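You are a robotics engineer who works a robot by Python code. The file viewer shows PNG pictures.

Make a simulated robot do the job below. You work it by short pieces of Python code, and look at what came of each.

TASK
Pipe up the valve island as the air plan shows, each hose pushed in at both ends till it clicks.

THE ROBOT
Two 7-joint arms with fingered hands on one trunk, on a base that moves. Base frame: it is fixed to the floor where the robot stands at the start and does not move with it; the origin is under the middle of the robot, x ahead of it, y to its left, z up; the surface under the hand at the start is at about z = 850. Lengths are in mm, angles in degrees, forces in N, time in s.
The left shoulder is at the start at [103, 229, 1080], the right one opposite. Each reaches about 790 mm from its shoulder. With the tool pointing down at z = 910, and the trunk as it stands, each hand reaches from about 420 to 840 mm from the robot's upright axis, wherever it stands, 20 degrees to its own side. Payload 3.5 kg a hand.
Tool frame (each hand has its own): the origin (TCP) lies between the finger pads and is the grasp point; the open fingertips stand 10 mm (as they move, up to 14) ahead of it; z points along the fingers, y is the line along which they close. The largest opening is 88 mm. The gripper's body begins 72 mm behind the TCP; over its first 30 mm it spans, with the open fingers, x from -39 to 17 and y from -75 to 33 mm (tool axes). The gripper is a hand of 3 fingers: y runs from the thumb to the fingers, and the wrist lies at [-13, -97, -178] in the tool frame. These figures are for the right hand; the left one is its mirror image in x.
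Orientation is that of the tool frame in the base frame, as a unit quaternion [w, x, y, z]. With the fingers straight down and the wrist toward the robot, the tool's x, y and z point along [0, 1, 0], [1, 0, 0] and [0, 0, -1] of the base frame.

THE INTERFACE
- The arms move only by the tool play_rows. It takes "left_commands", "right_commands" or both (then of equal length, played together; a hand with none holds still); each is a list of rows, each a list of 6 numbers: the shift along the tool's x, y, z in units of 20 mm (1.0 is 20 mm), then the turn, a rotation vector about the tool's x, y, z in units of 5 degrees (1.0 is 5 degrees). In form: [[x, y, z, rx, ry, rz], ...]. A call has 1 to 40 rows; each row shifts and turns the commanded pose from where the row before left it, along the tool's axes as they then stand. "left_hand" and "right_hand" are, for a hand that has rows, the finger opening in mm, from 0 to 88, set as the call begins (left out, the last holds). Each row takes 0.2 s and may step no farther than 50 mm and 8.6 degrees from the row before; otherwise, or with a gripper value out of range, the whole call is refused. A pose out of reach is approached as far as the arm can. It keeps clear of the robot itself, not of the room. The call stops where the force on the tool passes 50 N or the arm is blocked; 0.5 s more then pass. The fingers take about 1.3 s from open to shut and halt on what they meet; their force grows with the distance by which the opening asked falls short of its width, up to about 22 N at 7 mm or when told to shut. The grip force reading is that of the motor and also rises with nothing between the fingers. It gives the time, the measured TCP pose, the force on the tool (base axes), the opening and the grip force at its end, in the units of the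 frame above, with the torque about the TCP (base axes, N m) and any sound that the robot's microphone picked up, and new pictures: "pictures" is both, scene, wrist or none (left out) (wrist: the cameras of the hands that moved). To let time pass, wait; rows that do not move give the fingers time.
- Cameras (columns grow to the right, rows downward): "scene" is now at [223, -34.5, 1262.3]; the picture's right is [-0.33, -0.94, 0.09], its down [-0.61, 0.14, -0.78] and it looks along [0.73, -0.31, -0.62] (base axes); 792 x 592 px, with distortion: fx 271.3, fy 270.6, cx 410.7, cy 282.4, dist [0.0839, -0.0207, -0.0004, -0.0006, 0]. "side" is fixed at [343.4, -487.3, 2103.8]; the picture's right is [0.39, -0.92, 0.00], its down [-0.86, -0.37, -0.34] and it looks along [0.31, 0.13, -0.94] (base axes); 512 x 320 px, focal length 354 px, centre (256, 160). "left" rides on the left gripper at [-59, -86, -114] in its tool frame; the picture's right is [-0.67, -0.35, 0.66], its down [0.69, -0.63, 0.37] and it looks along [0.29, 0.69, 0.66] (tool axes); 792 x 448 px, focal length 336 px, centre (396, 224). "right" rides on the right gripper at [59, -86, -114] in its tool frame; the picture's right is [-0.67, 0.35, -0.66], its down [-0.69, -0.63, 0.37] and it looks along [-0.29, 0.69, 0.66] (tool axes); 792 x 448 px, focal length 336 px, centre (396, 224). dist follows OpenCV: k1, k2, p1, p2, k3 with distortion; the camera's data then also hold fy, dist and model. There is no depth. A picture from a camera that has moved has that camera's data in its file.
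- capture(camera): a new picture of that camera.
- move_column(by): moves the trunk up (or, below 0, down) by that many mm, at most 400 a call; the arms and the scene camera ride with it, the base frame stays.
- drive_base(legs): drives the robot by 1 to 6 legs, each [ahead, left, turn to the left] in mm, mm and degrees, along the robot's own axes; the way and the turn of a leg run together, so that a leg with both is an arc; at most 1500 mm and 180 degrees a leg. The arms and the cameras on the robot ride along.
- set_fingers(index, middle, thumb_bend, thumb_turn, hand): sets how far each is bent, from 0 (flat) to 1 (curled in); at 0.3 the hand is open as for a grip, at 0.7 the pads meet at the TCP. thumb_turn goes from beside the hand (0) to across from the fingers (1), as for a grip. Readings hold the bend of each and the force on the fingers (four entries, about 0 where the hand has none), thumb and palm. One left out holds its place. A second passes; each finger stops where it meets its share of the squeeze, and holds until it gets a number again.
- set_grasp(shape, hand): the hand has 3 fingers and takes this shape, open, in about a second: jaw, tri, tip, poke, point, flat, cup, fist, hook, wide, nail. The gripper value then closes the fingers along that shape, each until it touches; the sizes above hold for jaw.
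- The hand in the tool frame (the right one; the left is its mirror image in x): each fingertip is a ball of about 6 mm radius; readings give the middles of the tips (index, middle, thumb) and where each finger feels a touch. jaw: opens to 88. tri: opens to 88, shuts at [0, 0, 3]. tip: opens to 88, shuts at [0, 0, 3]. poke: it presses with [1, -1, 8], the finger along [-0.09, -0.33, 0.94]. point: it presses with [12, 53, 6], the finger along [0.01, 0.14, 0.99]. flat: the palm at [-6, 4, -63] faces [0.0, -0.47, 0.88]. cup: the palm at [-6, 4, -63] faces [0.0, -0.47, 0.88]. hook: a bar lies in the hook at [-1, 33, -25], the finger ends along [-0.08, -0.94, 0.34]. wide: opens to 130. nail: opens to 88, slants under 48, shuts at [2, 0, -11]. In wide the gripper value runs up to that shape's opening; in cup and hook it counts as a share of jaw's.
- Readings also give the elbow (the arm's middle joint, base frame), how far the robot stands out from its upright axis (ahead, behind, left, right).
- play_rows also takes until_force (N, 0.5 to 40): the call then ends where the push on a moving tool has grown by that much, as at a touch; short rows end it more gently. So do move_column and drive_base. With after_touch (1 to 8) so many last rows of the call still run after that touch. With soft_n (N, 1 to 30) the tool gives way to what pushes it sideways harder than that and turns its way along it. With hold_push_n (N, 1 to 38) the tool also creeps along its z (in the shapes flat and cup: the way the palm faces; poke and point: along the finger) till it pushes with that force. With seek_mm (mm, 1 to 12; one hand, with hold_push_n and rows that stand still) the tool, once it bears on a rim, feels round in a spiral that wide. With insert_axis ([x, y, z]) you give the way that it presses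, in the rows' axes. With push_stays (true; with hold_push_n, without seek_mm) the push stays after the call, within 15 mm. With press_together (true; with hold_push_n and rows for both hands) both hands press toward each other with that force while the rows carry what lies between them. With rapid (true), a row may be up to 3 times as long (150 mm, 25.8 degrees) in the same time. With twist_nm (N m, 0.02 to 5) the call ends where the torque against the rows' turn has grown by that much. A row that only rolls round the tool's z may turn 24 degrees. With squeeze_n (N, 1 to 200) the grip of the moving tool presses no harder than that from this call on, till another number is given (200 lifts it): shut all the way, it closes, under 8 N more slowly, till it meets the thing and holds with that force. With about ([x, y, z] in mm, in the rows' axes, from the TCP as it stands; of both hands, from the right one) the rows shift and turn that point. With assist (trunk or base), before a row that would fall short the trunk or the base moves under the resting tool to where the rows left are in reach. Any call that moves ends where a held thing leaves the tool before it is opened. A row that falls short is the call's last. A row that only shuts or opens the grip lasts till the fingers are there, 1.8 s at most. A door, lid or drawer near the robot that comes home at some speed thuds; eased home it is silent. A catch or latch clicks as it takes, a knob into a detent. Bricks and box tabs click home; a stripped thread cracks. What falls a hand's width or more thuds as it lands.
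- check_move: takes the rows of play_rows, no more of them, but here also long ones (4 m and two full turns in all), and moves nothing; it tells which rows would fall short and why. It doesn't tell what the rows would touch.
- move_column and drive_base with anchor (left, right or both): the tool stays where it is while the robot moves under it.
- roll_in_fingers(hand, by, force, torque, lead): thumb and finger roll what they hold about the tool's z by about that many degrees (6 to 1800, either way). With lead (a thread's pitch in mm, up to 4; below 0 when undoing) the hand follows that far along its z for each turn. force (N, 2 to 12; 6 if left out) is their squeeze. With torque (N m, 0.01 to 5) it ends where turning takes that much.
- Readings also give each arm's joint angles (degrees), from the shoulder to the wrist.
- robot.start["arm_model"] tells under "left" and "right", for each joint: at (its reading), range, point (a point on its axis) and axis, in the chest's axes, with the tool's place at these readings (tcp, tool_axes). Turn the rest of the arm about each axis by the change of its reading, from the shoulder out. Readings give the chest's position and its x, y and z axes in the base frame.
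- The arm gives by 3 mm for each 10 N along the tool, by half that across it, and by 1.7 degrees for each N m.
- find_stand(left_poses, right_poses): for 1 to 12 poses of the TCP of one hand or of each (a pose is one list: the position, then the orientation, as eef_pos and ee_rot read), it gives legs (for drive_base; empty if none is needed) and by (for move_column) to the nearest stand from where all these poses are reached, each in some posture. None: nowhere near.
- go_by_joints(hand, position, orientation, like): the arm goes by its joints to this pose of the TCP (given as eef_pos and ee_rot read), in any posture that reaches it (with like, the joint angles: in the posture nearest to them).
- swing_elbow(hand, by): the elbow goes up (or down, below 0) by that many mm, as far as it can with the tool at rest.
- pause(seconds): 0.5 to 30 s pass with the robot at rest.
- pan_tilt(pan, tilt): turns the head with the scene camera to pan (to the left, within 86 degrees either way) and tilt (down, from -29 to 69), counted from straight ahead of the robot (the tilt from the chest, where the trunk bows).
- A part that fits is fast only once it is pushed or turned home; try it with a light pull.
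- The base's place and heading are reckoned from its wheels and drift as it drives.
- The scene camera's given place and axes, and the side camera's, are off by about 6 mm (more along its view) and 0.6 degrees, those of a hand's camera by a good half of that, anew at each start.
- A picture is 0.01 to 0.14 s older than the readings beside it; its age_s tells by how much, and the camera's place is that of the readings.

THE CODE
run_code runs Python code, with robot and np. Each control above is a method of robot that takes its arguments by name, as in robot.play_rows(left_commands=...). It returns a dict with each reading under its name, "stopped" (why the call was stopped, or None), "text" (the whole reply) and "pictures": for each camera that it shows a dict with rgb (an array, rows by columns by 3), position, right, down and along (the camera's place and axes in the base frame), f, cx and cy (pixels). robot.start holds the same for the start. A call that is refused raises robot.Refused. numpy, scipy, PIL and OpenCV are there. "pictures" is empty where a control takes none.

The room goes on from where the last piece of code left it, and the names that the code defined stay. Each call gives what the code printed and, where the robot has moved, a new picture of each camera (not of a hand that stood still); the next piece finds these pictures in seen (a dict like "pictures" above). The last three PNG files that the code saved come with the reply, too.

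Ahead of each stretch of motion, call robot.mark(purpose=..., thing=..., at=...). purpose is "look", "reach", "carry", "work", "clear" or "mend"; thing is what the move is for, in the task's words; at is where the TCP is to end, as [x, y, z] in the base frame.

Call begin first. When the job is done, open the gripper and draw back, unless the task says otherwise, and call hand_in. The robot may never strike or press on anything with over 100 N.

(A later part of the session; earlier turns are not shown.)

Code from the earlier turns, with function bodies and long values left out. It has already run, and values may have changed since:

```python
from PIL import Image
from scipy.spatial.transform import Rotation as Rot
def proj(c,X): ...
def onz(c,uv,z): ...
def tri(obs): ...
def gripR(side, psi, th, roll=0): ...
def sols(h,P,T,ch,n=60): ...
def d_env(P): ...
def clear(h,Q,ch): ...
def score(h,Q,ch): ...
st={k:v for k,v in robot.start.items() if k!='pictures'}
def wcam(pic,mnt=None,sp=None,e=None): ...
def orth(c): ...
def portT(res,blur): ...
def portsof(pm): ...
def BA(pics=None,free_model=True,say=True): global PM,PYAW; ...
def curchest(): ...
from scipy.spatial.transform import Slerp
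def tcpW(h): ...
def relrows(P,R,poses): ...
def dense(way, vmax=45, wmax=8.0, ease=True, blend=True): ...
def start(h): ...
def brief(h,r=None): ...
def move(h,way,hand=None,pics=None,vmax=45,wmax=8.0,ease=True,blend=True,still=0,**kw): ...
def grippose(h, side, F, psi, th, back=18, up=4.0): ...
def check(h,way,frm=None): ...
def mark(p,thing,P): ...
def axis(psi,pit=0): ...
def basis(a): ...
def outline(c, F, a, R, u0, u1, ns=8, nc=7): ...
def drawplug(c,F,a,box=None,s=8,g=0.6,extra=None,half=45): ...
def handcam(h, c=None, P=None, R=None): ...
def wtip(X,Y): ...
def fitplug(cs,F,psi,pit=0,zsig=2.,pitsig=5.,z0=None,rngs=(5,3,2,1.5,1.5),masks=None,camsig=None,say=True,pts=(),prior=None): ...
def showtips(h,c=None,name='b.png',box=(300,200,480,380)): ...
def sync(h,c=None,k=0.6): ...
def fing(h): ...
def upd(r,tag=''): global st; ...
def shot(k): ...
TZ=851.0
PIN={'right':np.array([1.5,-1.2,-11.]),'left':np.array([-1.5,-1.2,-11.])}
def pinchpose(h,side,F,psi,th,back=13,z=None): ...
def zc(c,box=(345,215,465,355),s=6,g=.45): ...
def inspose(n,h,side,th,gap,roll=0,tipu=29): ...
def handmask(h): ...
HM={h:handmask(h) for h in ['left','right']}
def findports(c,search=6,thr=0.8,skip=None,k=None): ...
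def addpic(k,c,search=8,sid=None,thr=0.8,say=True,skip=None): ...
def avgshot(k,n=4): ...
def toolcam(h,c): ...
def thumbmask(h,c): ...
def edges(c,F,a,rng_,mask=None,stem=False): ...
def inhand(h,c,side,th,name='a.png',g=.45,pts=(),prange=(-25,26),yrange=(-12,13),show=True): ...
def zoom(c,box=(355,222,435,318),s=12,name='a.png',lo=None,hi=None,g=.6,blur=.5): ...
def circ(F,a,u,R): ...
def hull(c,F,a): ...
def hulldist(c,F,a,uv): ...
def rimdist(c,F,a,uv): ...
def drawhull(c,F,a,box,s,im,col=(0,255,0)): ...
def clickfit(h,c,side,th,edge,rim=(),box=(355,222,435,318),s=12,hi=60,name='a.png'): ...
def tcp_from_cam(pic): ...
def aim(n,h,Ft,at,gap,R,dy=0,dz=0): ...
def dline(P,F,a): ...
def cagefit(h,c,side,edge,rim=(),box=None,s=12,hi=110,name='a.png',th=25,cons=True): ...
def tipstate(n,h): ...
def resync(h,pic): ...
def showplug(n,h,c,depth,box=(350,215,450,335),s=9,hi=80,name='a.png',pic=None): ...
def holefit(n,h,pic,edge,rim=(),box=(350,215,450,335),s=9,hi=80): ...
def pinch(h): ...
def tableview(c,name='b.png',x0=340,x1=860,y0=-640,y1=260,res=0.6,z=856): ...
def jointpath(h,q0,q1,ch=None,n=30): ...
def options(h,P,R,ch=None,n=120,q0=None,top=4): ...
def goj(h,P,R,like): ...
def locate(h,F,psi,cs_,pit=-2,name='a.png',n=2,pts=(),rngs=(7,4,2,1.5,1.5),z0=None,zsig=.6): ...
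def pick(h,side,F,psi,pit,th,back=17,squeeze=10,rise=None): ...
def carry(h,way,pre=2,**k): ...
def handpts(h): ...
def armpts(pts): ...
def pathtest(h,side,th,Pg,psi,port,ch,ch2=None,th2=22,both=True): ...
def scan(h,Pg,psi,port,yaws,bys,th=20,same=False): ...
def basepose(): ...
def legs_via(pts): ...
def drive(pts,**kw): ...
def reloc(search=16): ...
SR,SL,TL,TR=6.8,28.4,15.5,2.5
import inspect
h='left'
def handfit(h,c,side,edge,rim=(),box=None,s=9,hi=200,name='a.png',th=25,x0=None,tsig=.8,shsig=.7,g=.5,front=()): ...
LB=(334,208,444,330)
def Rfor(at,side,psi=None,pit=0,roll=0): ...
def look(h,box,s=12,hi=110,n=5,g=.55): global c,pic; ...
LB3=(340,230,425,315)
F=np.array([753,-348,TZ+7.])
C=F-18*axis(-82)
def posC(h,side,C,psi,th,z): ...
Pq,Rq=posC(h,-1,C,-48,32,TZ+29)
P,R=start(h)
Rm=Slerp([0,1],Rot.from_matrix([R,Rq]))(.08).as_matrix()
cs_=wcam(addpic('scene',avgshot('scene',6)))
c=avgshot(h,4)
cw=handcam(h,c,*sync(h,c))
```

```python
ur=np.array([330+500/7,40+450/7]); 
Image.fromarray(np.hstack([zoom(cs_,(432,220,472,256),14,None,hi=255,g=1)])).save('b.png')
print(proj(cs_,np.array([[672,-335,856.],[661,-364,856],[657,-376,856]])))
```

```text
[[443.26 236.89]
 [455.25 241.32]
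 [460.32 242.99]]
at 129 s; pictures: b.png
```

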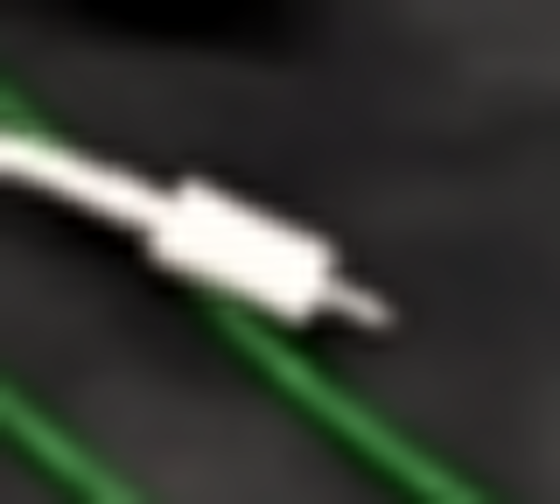

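```python
s_r=np.array([432+168/14,220+220/14]); s_f=np.array([432+320/14,220+283/14]); s_t=np.array([432+392/14,220+320/14])
Xr,e=tri([(cw,ur),(cs_,s_r)]); print(Xr,e)
F0=onz(cs_,s_f,Xr[2]-7); d=F0-Xr; psi=np.degrees(np.arctan2(d[1],d[0]))
F,psi,pit=fitplug([cw,cs_],F0,psi,-15,zsig=4,pitsig=10,rngs=(3,2,1.5,1.5),pts=[(0,-SL,ur,.7),(1,TL,s_t,.7),(1,-SL,s_r,.7)],camsig=[.3,.6])
a=axis(psi,pit); print('tip',F+TL*a,'rear',F-SL*a)
Image.fromarray(np.hstack([drawplug(c_,F,a,half=32) for c_ in (cw,cs_)])).save('a.png')
C=F-18*a
g=[onz(cs_,np.array([432+x/14,220+y/14]),TZ+3) for x,y in ((10,105),(230,320),(440,490))]; print(C,g)
for th in (8,15,22):
  for ps in (psi,psi+12):
    Pq,Rq=posC(h,-1,C,ps,th,C[2]); Q,pts=sols(h,Pq,Rq,curchest(),40); Q=Q[Q[:,5]>0]
    if len(Q)==0: print(th,ps,'none'); continue
    sc=score(h,Q,curchest()); q=Q[sc.argmax()]; print(th,round(ps),(Pq+Rq@[13,-97,-178]).round(),q.round(),np.round([a_[0] for a_ in clear(h,q[None],curchest())]))
```

```text
[ 667.88 -335.99  864.76] [array([-0.9,  1.1]), array([-0.2,  0.2])]
plug [ 662.4 -360.6  857.3] psi -103.3 pit -16.4 cam shifts [ 0.  -0.   0.7 -0. ]
tip [ 659.   -375.08  852.92] rear [ 668.66 -334.1   865.35]
[ 666.37 -343.81  862.4 ] [array([ 700.72, -307.34,  854.  ]), array([ 656.69, -348.33,  854.  ]), array([ 624.53, -384.43,  854.  ])]
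8 -103 [ 762. -357. 1030.] [  77.   33.  -86.   46. -100.  118.  -10.] [ 61.  19. 251.]
8 -91 [ 762. -337. 1030.] [  82.   37. -100.   50.  -75.  103.    4.] [ 59.  19. 258.]
15 -103 [ 766. -337. 1027.] [ 75.  36. -85.  48. -94. 115. -13.] [ 57.  15. 257.]
15 -91 [ 763. -317. 1027.] [ 76.  41. -89.  54. -80. 102.   2.] [ 59.  19. 266.]
22 -103 [ 771. -318. 1023.] [  86.   36. -117.   48.  -55.  101.  -22.] [ 52.  11. 255.]
22 -91 [ 763. -297. 1023.] [ 70.  43. -79.  56. -84. 102.  -1.] [ 61.  19. 270.]
at 129 s; pictures: a.png
```

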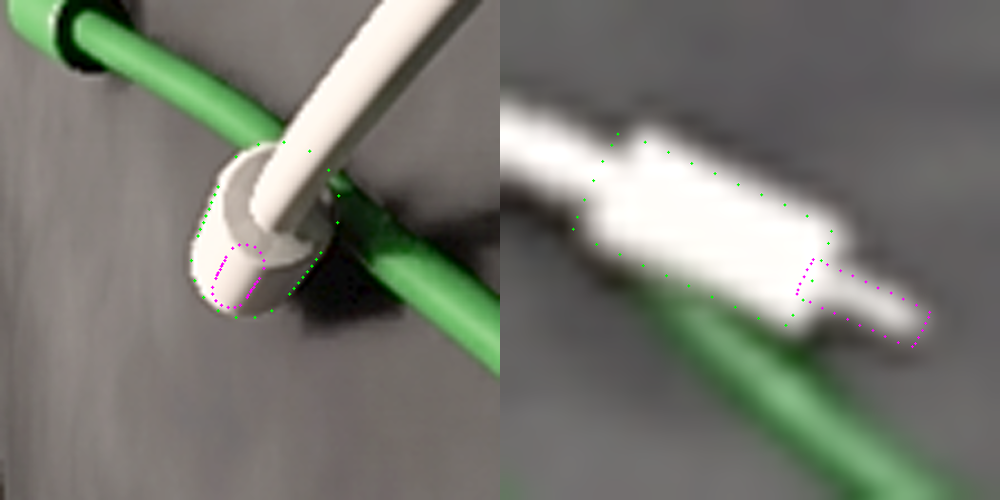

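```python
Pq,Rq=posC(h,-1,C,psi+2,14,C[2]); P,R=start(h)
mark('reach','white hose',Pq)
Rm=Slerp([0,1],Rot.from_matrix([R,Rq]))(.5).as_matrix()
way=[(np.array([690,-345,890.]),Rm),(Pq+[0,0,17],Rq)]; print(check(h,way))
r=move(h,way,hand=24,vmax=25,wmax=8); fing(h)
c=avgshot(h,3); cw=handcam(h,c,*sync(h,c)); hm=HM[h]
mk=lambda uv,X: hm[np.clip(uv[:,1].astype(int),0,447),np.clip(uv[:,0].astype(int),0,791)]==0
F2,psi2,pit2=fitplug([cw,cs_],F,psi,pit,zsig=1,z0=857.8,pitsig=2,rngs=(4,3,2,1.5,1.5),masks=[mk,None],pts=[(1,TL,s_t,.7),(1,-SL,s_r,.7)],camsig=[.3,.8])
Image.fromarray(np.hstack([drawplug(c_,F2,axis(psi2,pit2),half=32) for c_ in (cw,cs_)])).save('a.png')
```

```text
('every row is in reach', 7)
left t=131.5 P=[ 664.8 -346.9  868.8] F=[ 1.  -0.2  0. ] M=[ 0.02 -0.02 -0.01] w=24.0 g=0.2 q=[ 74  40 -78  54 -99 116  -7] el=[ 569. -142. 1136.] err=[ 0.4  0.7 -0.3] 0.2deg
   left joints allow a turn about the tool's z of : [170.0, -130.0]
  tips [[-0.7, 18.0, -9.8], [8.5, -3.1, -39.1], [-1.8, -17.9, -12.1]] ff [0.0, 0.1, 0.1, 0.0, 0.0, 0.0] touch None
plug [ 662.1 -362.   857.8] psi -103.0 pit -16.4 cam shifts [ 0.  -0.   0.2 -0. ]
at 131 s; pictures: scene, left, side, a.png
```

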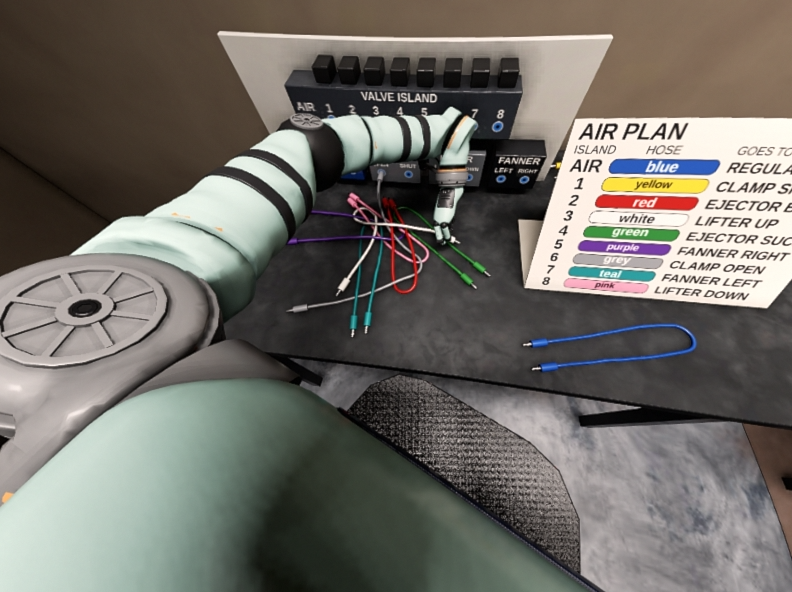

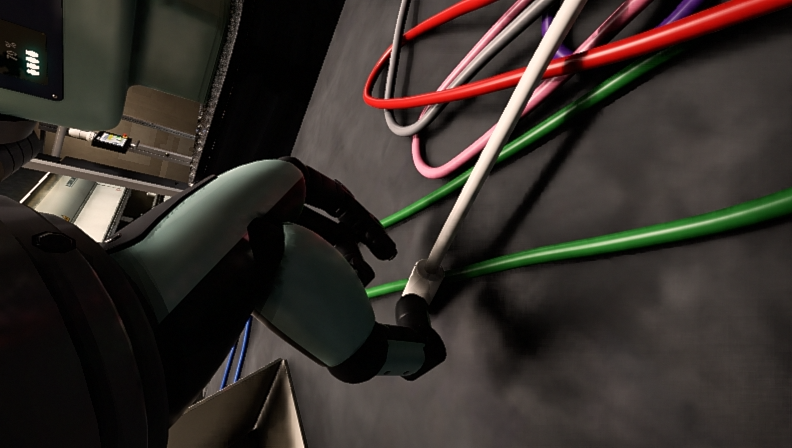

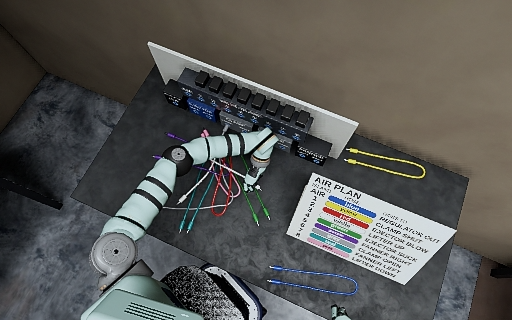

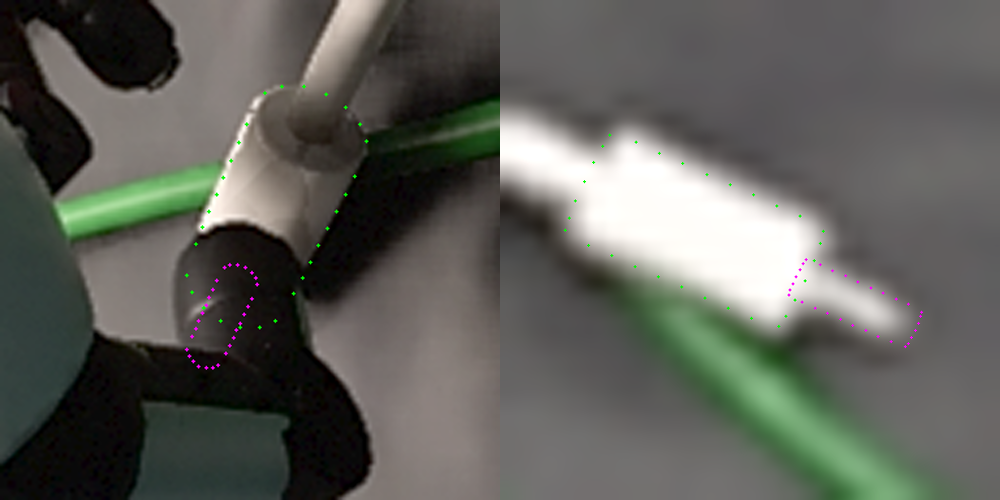

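```python
F,psi,pit=F2,psi2,pit2; a=axis(psi,pit); C=F-18*a
Pq,Rq=posC(h,-1,C,psi+1,14,C[2]-0.6)
r=move(h,[(Pq,Rq)],vmax=7,still=1); P,R=sync(h,shot(h),0.5); print((P+R@PIN[h])-C); fing(h)
r=upd(robot.play_rows(left_commands=[[0]*6]*2,left_hand=0,squeeze_n=12)); brief(h); fing(h)
c=avgshot(h,3); sync(h,c,0.3)
Ft,at=R.T@(F-P),R.T@a; print(Ft,at)
Image.fromarray(drawhull(handcam(h,c,np.zeros(3),np.eye(3)),Ft,at,LB,9,zoom(c,LB,9,None,hi=200,g=.5))).save('a.png')
```

```text
left t=132.6 P=[ 663.9 -350.1  852.2] F=[-0.4 -0.5 -0.7] M=[-0.01 -0.02 -0.01] w=24.0 g=0.0 q=[ 73  37 -79  50 -99 116  -9] el=[ 566. -150. 1123.] err=[-0.  -1.2  0.2] 0.2deg
   left joints allow a turn about the tool's z of : [160.0, -130.0]
[-0.38 -0.63 -0.81]
  tips [[-0.7, 18.0, -9.8], [8.5, -3.1, -39.1], [-1.8, -17.9, -12.1]] ff [0.0, 0.1, 0.0, 0.0, 0.0, 0.0] touch None
left t=134.2 P=[ 664.  -349.9  852.4] F=[ 0.9 -0.6  0.5] M=[-0.02  0.    0.01] w=7.8 g=11.9 q=[ 73  37 -79  50 -99 116  -9] el=[ 570. -151. 1124.] err=[ 0.5 -0.4  0.6] 0.3deg
  tips [[-3.4, 8.2, -10.2], [7.5, -2.8, -45.5], [-1.4, -12.0, -12.2]] ff [10.1, 0.0, 0.1, 0.1, 10.2, 0.0] touch [[-1.9, 5.4, -11.0], None, [-2.5, -8.9, -11.5]]
[13.54 -1.11 -2.84] [0.86 0.02 0.51]
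at 134 s; pictures: scene, left, side, a.png
```

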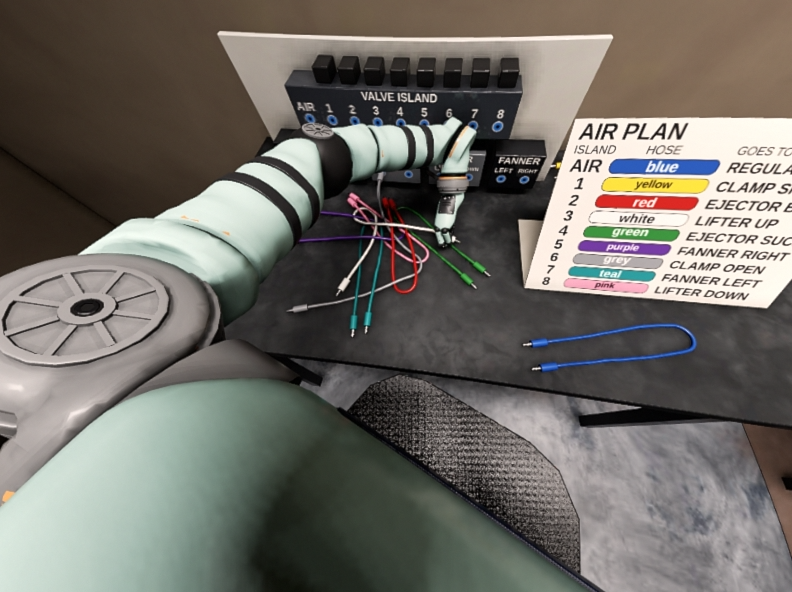

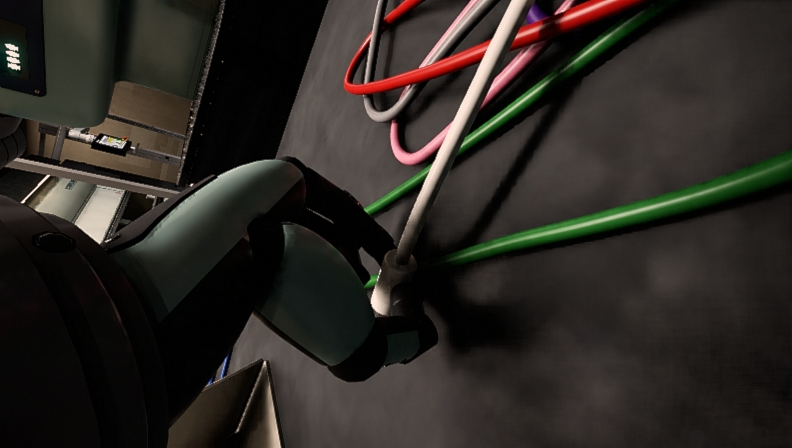

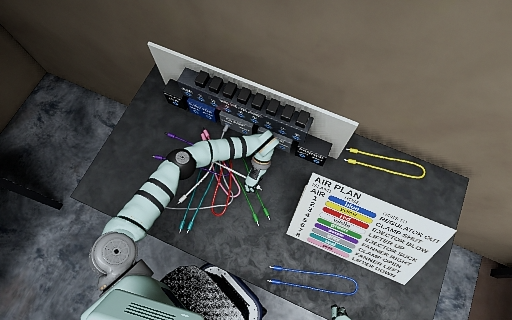

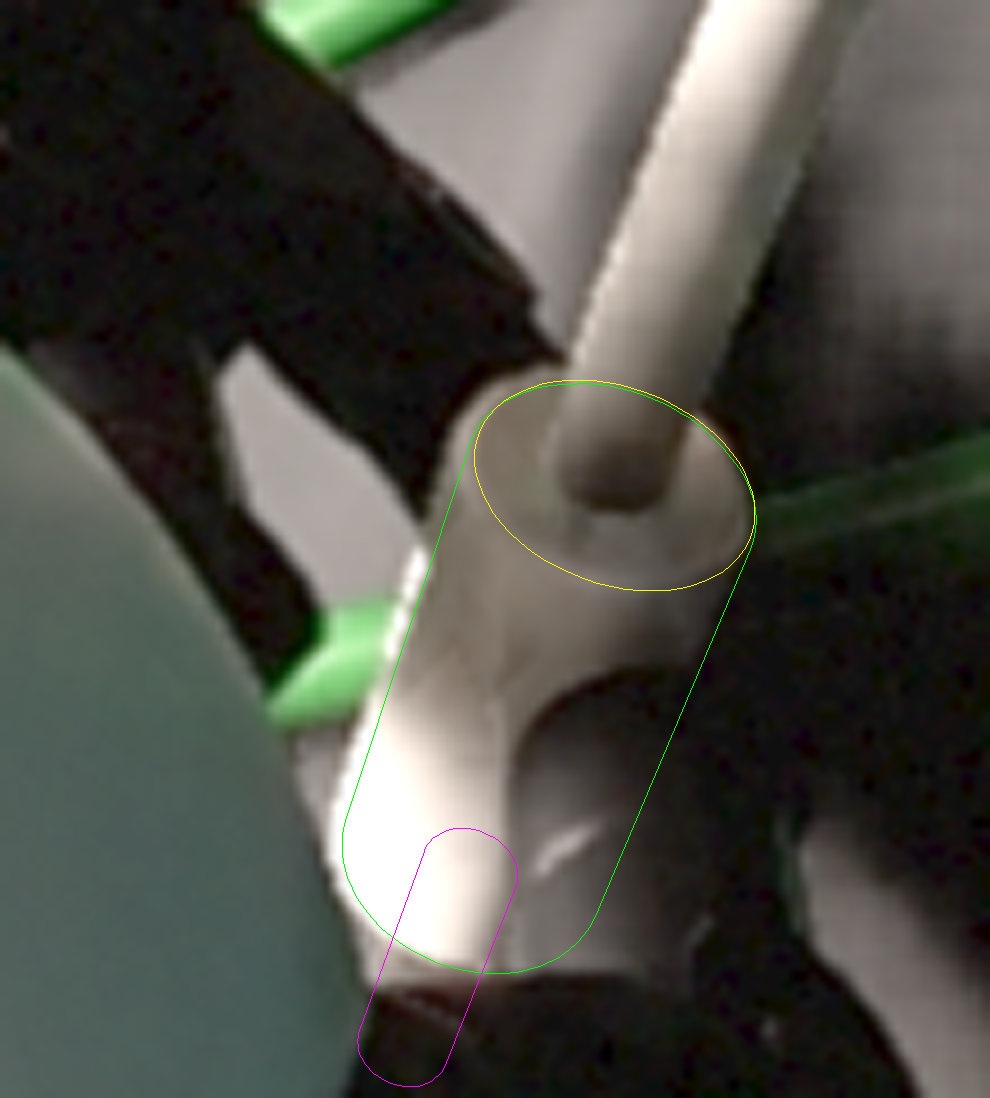

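```python
Pi,Ri=inspose('UP',h,-1,25,13,tipu=33.5)
def wp(h,side,C,psi,th,roll=0):
    R=gripR(side,psi,th,roll); return np.array(C,float)-R@PIN[h],R
way=[wp(h,-1,[668,-342,885],-92,16),wp(h,-1,[700,-333,900],-48,22),wp(h,-1,[752,-318,903],-10,25),(Pi,Ri)]
print(check(h,way))
mark('carry','white hose',Pi)
r=carry(h,way,pre=1,vmax=34,wmax=8.2)
look(h,LB,s=9,hi=200,g=.5); tipstate('UP',h)
```

```text
('every row is in reach', 13)
rows 15
left t=137.7 P=[ 784.8 -314.   893.2] F=[-0.6  0.3 -0.1] M=[ 0.    0.   -0.01] w=6.2 g=6.8 q=[  48   56  -45   83 -115   51  115] el=[ 529.   -7. 1090.] err=[-0.1  1.8 -0.3] 0.1deg
   left_touch : [[-4.9, 4.7, -12.4], None, [-1.8, -8.0, -12.5]]
   left joints allow a turn about the tool's z of : [250.0, -40.0]
  tips [[-5.8, 6.9, -11.3], [7.2, -1.2, -50.0], [-1.3, -12.5, -12.2]] ff [10.1, 0.1, 0.0, 0.0, 10.1, 0.0] touch [[-4.9, 4.7, -12.4], None, [-1.8, -8.0, -12.5]]
left 2 ports; offset [ 0.1  3.2 -1.1] spread [0.  0.4 0.6] ncc 0.93 {'8': ([2.8, -1.6], 0.93, 1.0), 'RIGHT': ([3.6, -0.5], 0.95, 0.74)}
rms 0.33 panel [ 827.05   -1.04 1027.82  902.8 ] +- [0. 0. 0. 0.] pitch -49.97 stand [ 0.04  1.71 -0.59] +- [0.32 0.55 0.05]
  tip rel port [-14.1   1.2  -2.8]
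at 138 s; pictures: scene, left, side, a.png
```

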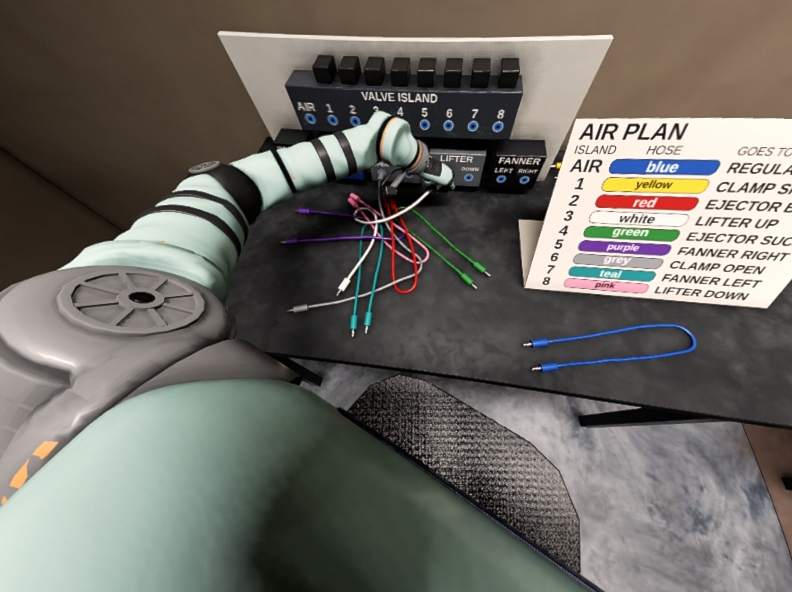

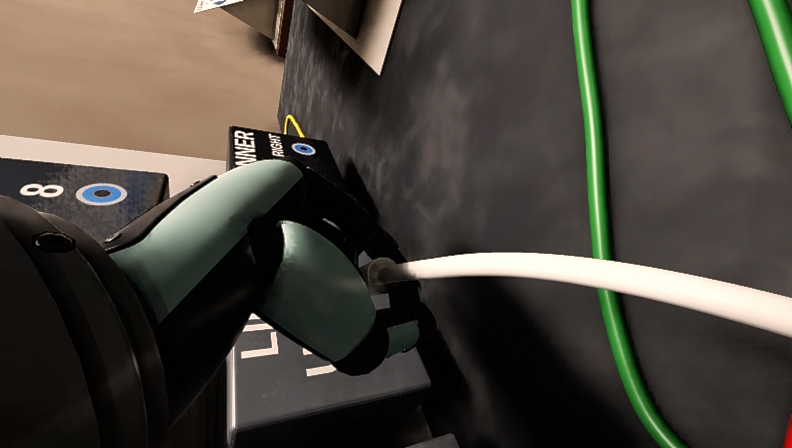

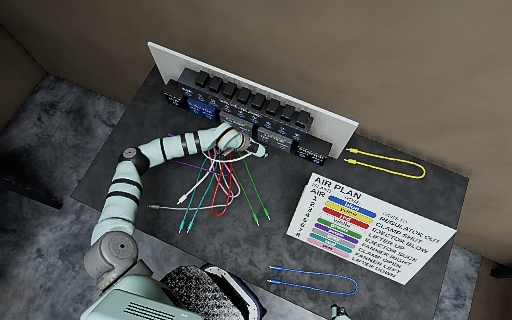

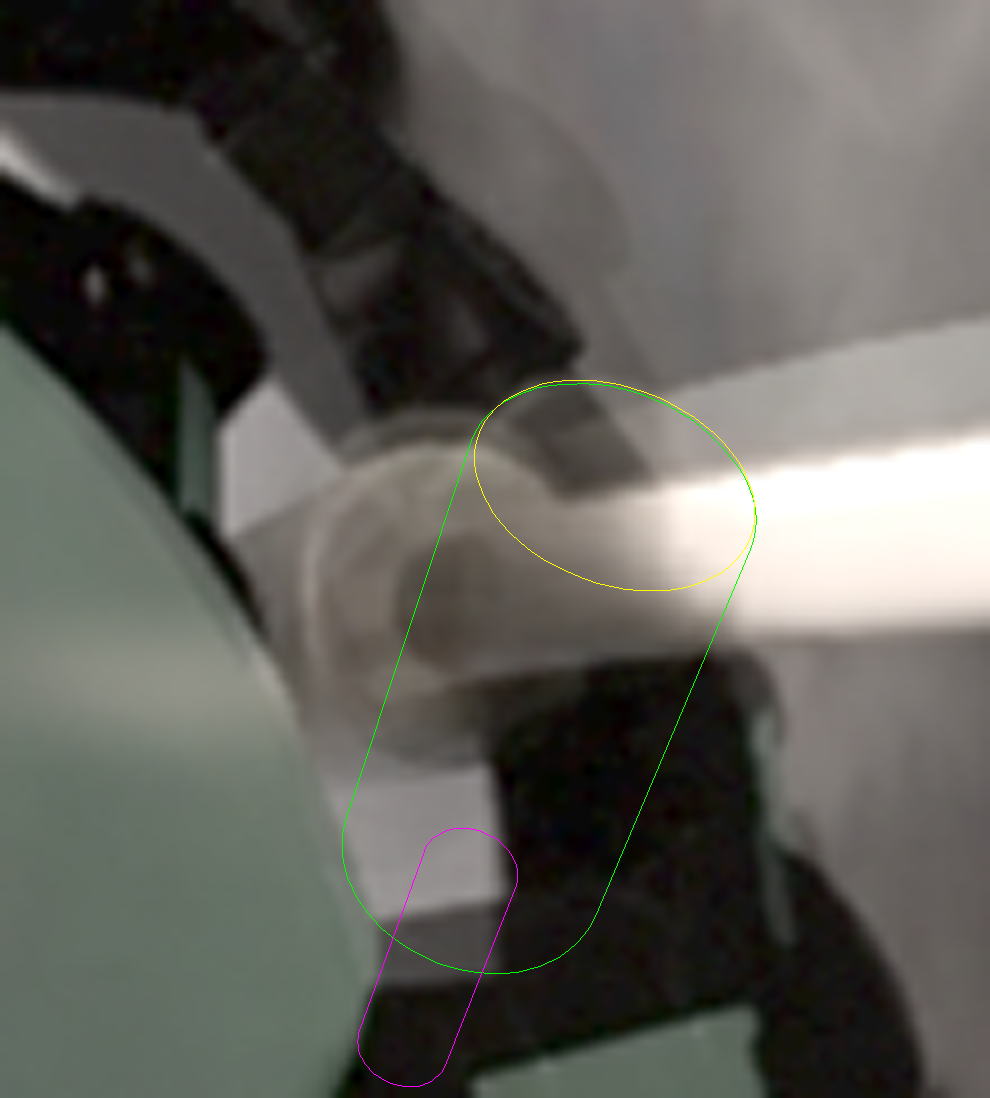

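```python
r=robot.capture(camera=h); upd(r); brief(h); fing(h)
c=avgshot(h,8); _=zoom(c,LB3,12,'a.png',hi=110,g=.6,blur=.4)
cs_=wcam(addpic('scene',avgshot('scene',4))); _=zoom(cs_,(320,150,480,300),7,'b.png',hi=220)
```

```text
left t=137.7 P=[ 784.8 -314.2  893.2] F=[-0.6  0.3 -0.1] M=[ 0.    0.   -0.01] w=6.2 g=6.8 q=[  48   56  -45   83 -115   51  115] el=[ 529.   -7. 1090.] err=[-1.2  0.5 -0.3] 0.0deg
  tips [[-5.8, 6.9, -11.3], [7.2, -1.2, -50.0], [-1.3, -12.5, -12.2]] ff [10.1, 0.1, 0.0, 0.0, 10.1, 0.0] touch [[-4.9, 4.7, -12.4], None, [-1.8, -8.0, -12.5]]
scene 9 ports; offset [ 0.   0.4 -0.2] spread [0.  0.4 0.2] ncc 0.91
at 138 s; pictures: a.png, b.png
```

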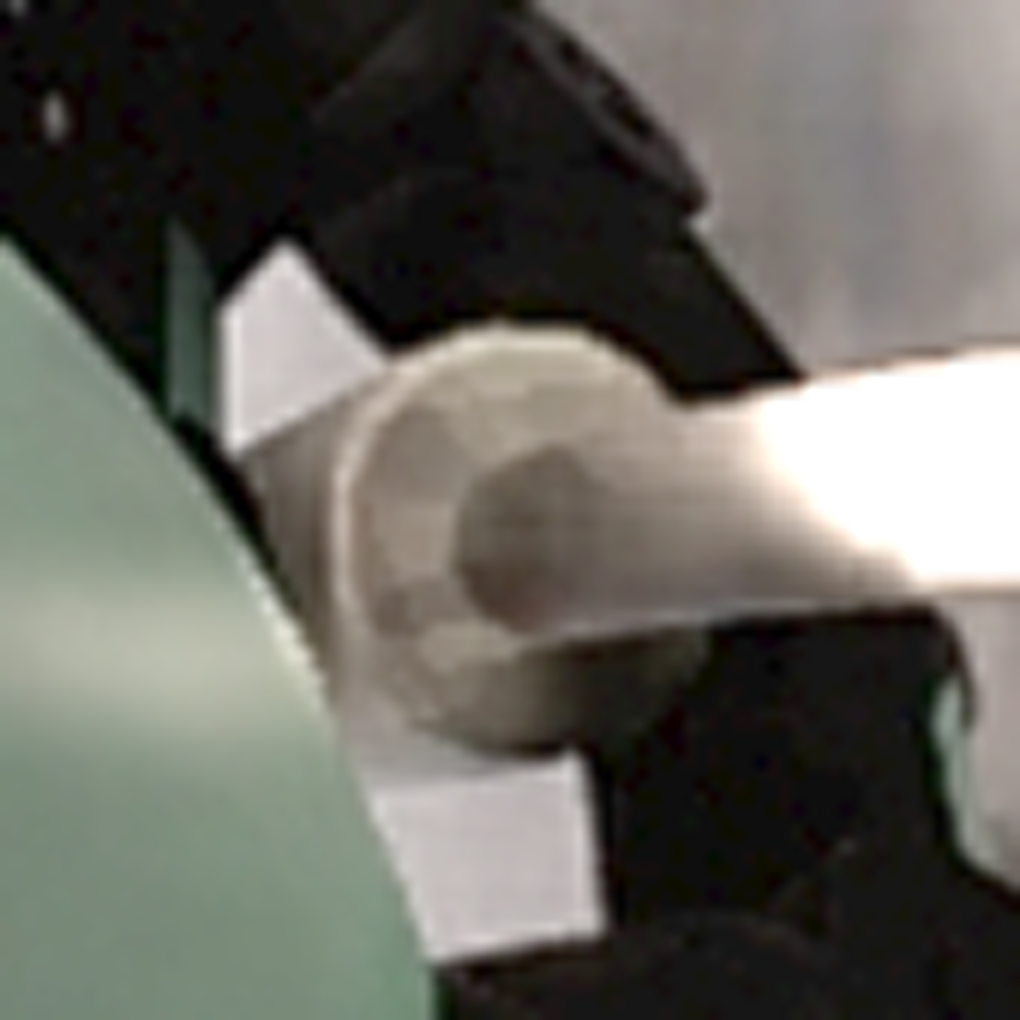

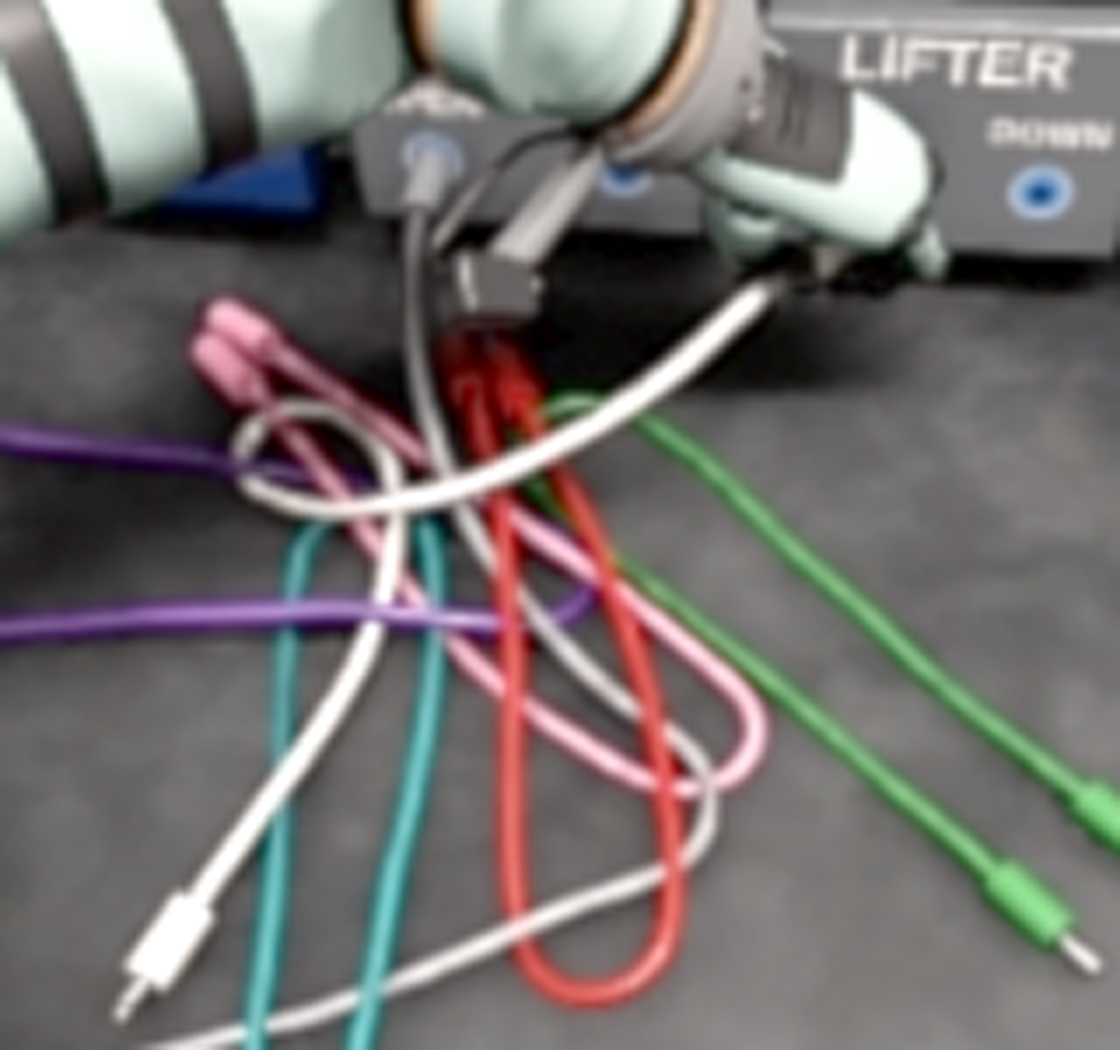

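```python
r=upd(robot.pause(seconds=0.5)); brief(h); fing(h); print(st['left_bend'])
c=avgshot(h,6)
Ft,at=handfit(h,c,-1,[(245,455),(310,412),(385,368),(450,333),(520,322),(590,338),(660,385),(705,660),(620,738),(540,757),(440,780),(375,793)],[(340,560),(350,460),(400,372),(460,335),(520,325),(590,340),(660,388),(703,660),(620,736),(530,755),(430,730),(365,650)],LB3,s=12,hi=110,x0=np.r_[gripR(-1,0,25)@[14,10,-12],-30,0,0,0],tsig=1.5,g=.6)
P,R=start(h); a=R@at; print('world axis',a, np.degrees(np.arctan2(a[1],a[0])),np.degrees(np.arcsin(a[2]))); tipstate('UP',h)
```

```text
left t=138.5 P=[ 785.1 -315.   891.3] F=[-0.5 -0.3  0.2] M=[ 0.01 -0.04 -0.03] w=0.0 g=7.8 q=[  48   56  -45   83 -115   51  115] el=[ 529.   -7. 1090.] err=[-0.9 -0.3 -2.2] 0.1deg
  tips [[-4.2, 1.2, -10.9], [7.4, -1.7, -49.5], [-2.3, -7.0, -12.3]] ff [0.1, 2.8, 0.1, 0.1, 0.0, 0.0] touch [None, [5.8, 3.0, -25.7], None]
[0.77, 1.0, 0.52, 1.0]
front [ 11.6   7.3 -14.3] +- [0.6 0.5 0.7] yaw -36.7+-0.5 theta 33.8+-1.2 shift [0. 0.] tip [21.7 16.5 -7. ] +- [0.6 0.5 1. ]
  res [-1.   0.3  0.6  0.9  0.4 -0.3 -0.9  0.4 -0.  -0.9 -0.3 -0.3 -1.3 -1.1  0.4  0.7  0.5 -0.1 -0.9  0.4  0.6  0.6  1.5 -0.3  0.   0.   0.1] touch along [11.7]
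world axis [ 0.78 -0.61 -0.15] -37.82290586244054 -8.800886526799268
  tip rel port [-23.6 -16.9   4. ]
at 139 s; pictures: scene, side, a.png
```

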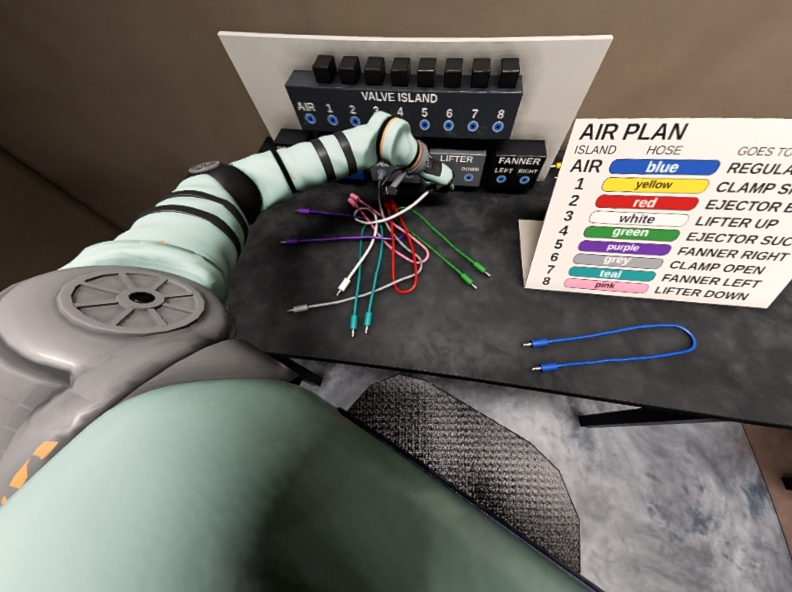

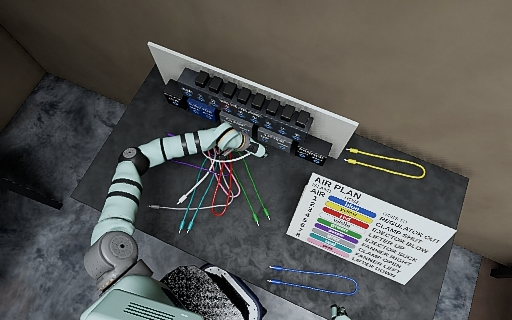

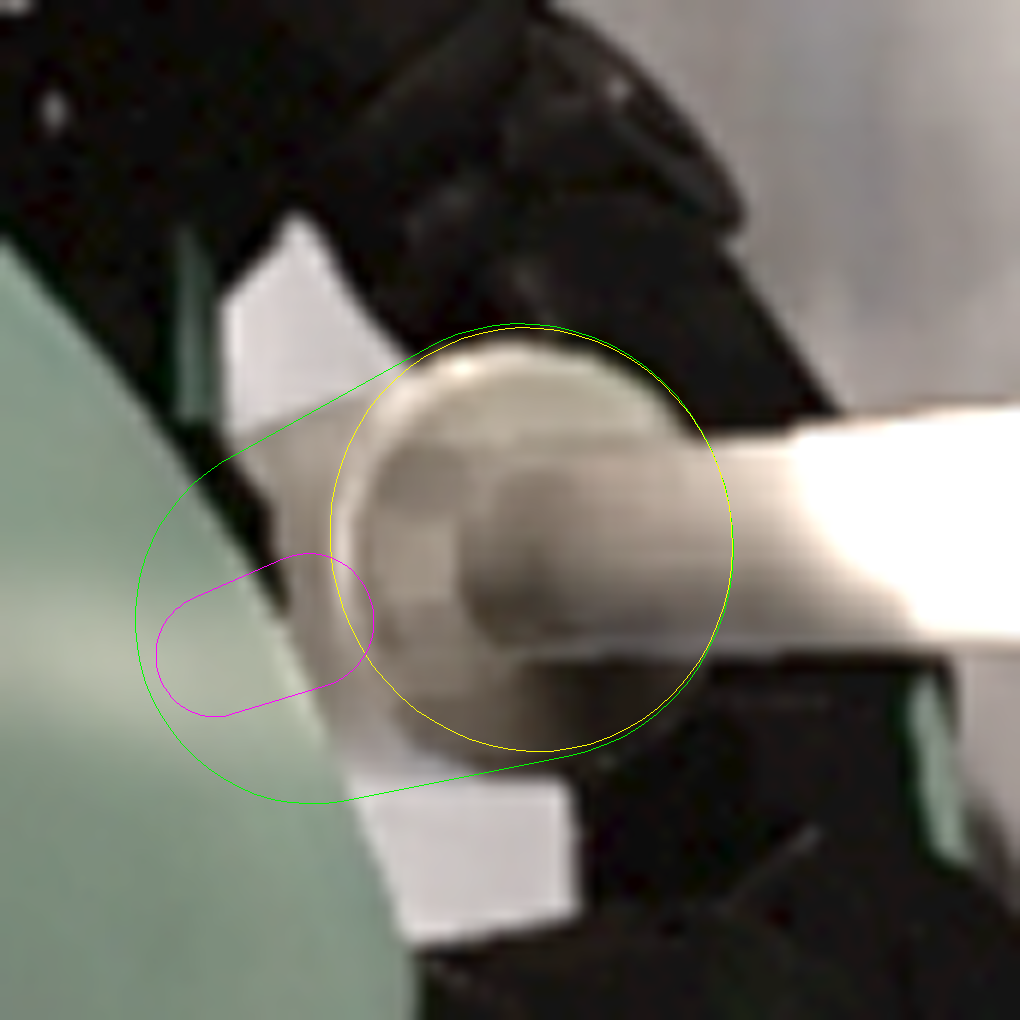

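```python
CG={'left':np.array([-2,0,-19.]),'right':np.array([2,0,-19.])}
def wc(h,side,C,psi,th,roll=0):
    R=gripR(side,psi,th,roll); return np.array(C,float)-R@CG[h],R
P,R=start(h); C0=P+R@CG[h]; print(C0)
for roll in (15,25,35):
    w1=wc(h,-1,C0+[-4,0,0],-50,22,roll); w2=wc(h,-1,C0,0,22,roll); w3=wc(h,-1,C0+[28,0,-6],20,22,roll)
    out=[]
    for w_ in (w1,w3):
        Q,pts=sols(h,*w_,curchest(),40); Q=Q[Q[:,5]>0]; sc=score(h,Q,curchest()); q=Q[sc.argmax()]; out.append((q.round(),np.round([a_[0] for a_ in clear(h,q[None],curchest())])))
    print(roll,check(h,[w1,w2,w3]),out)
```

```text
[ 776.2  -314.55  909.85]
15 ('every row is in reach', 16) [(array([ 81.,  54., -94.,  61., -64.,  64.,  41.]), array([ 47.,  -1., 287.])), (array([ 50.,   0.,  30.,  72., 144., 103.,  78.]), array([ 93.,   4., 143.]))]
25 ('every row is in reach', 16) [(array([ 83.,  55., -96.,  70., -77.,  57.,  55.]), array([ 66.,  22., 287.])), (array([  66.,   45.,  -59.,   66., -142.,   79.,  133.]), array([ 69.,   2., 275.]))]
35 ('every row is in reach', 17) [(array([  67.,   53.,  -66.,   76., -118.,   75.,   64.]), array([ 83.,  30., 289.])), (array([  79.,   42.,  -83.,   57., -126.,   78.,  134.]), array([ 59.,  -1., 268.]))]
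at 139 s; pictures: scene, side
```

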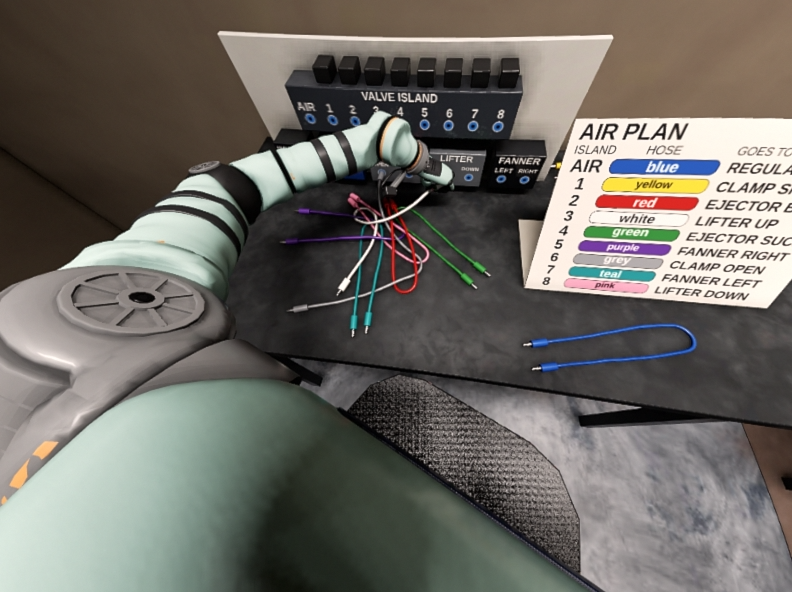

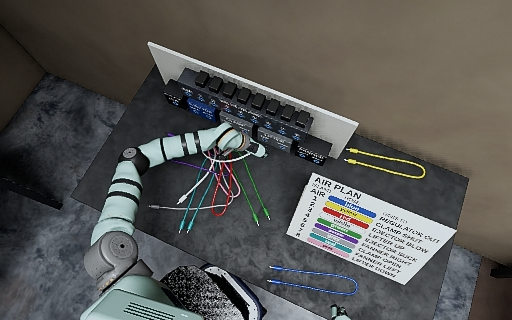

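```python
w1=wc(h,-1,C0+[-10,0,-3],-56,22,27)
mark('mend','white hose',w1[0])
r=move(h,[w1],vmax=20,wmax=8); fing(h)
Ft,at=np.array([12,0,-15.]),np.array([.95,0,.31])
look(h,LB,s=9,hi=140,g=.55)
```

```text
left t=139.4 P=[ 784.9 -315.1  891.2] F=[ 0.5 -0.3  0. ] M=[-0.01  0.04 -0.01] w=0.0 g=10.8 q=[  48   56  -45   83 -114   51  113] el=[ 525.   -8. 1090.] err=[ 7.3  2.6 -0.6] 58.9deg
  STOPPED: stopped in row 2 (left hand): the held thing left the tool; the commanded pose is now the measured one
   left_touch : [None, [5.8, 4.4, -25.2], None]
   left joints allow a turn about the tool's z of : [250.0, -40.0]
   stopped in row 2 (left hand) : the held thing left the tool; the commanded pose is now the measured one
  tips [[-4.2, 1.2, -10.9], [7.4, -1.7, -49.5], [-1.4, -5.8, -11.2]] ff [0.0, 3.4, 0.0, 0.1, 0.1, 0.1] touch [None, [5.8, 4.4, -25.2], None]
left 2 ports; offset [-0.  -0.3 -0.3] spread [0.  0.1 0.2] ncc 0.91 {'8': ([-0.2, -0.2], 0.91, 0.91), 'RIGHT': ([-0.4, -0.5], 0.95, 0.37)}
rms 0.32 panel [ 827.05   -1.04 1027.82  902.8 ] +- [0. 0. 0. 0.] pitch -49.97 stand [ 0.12  1.66 -0.59] +- [0.3  0.52 0.05]
at 139 s; pictures: scene, side, a.png
```

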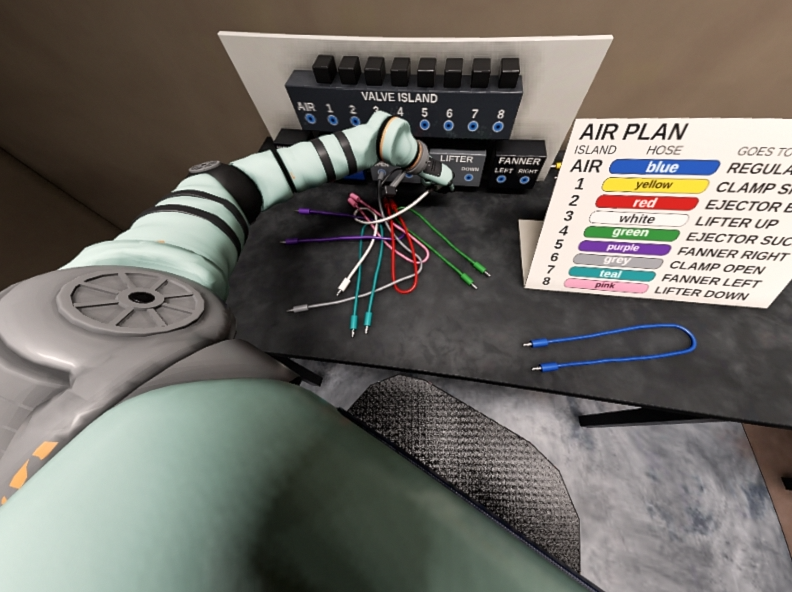

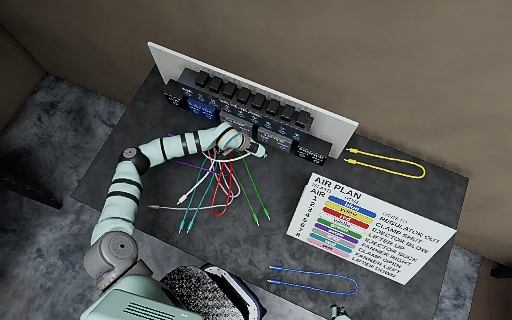

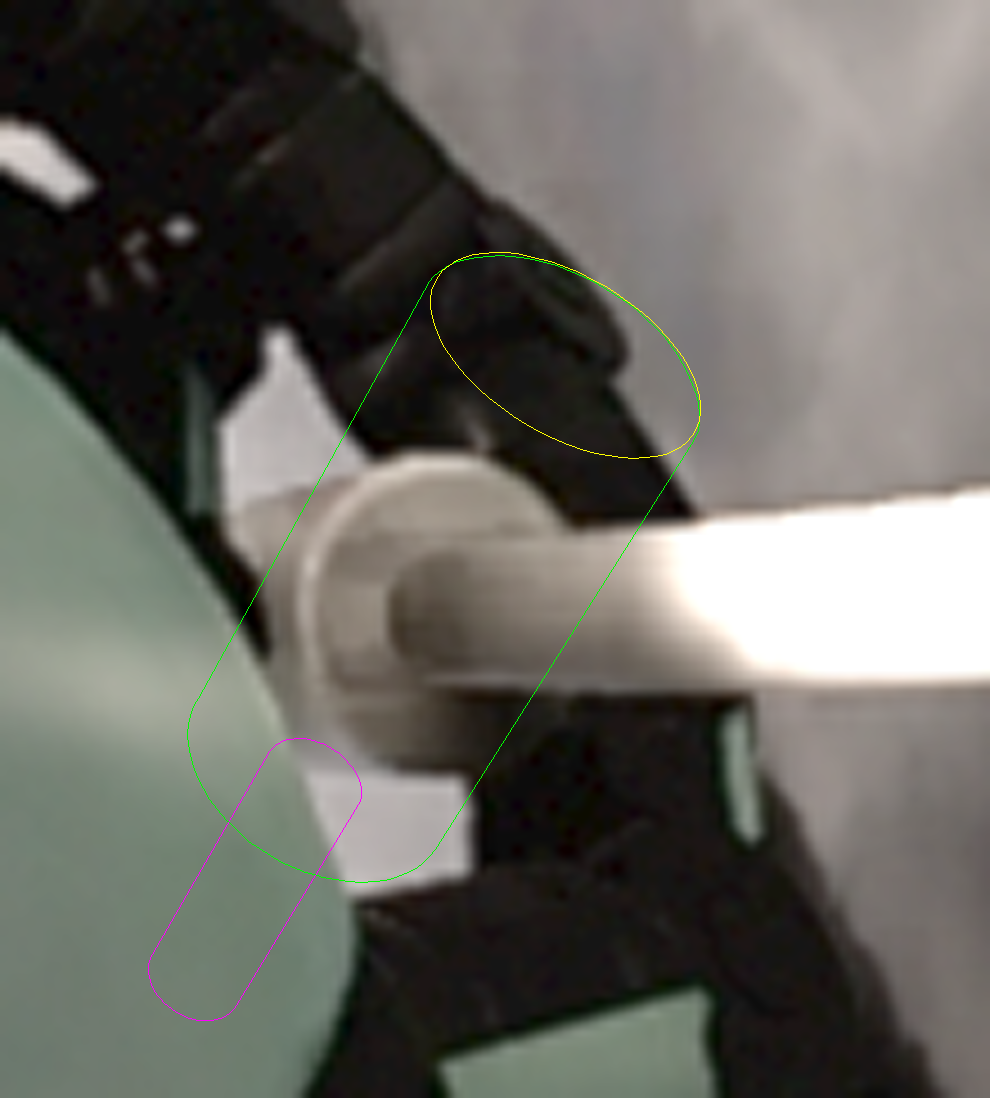

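```python
r=move(h,[w1],vmax=20,wmax=8); fing(h)
look(h,LB,s=9,hi=140,g=.55)
```

```text
left t=141.6 P=[ 778.6 -317.9  893. ] F=[ 0.1 -0.6 -0.2] M=[-0.02  0.01  0.01] w=0.0 g=12.2 q=[  66   54  -64   72 -107   77   50] el=[ 562.  -60. 1139.] err=[ 1.1 -0.2  1.2] 0.7deg
   left_touch : [None, [6.2, 2.2, -26.6], None]
   left joints allow a turn about the tool's z of : [180.0, -90.0]
  tips [[-4.6, 1.7, -10.8], [7.4, -1.7, -49.5], [-1.4, -5.8, -11.2]] ff [0.0, 2.1, 0.0, 0.0, 0.1, 0.0] touch [None, [6.2, 2.2, -26.6], None]
left 3 ports; offset [0.  2.3 0.9] spread [0.  1.  0.1] ncc 0.91 {'SHUT': ([1.3, 0.8], 0.91, 1.0), 'UP': ([2.3, 0.9], 0.93, 1.0), 'DOWN': ([3.4, 1.0], 0.95, 0.94)}
rms 0.32 panel [ 827.05   -1.04 1027.82  902.8 ] +- [0. 0. 0. 0.] pitch -49.97 stand [ 0.04  1.63 -0.6 ] +- [0.29 0.51 0.04]
at 142 s; pictures: scene, left, side, a.png
```

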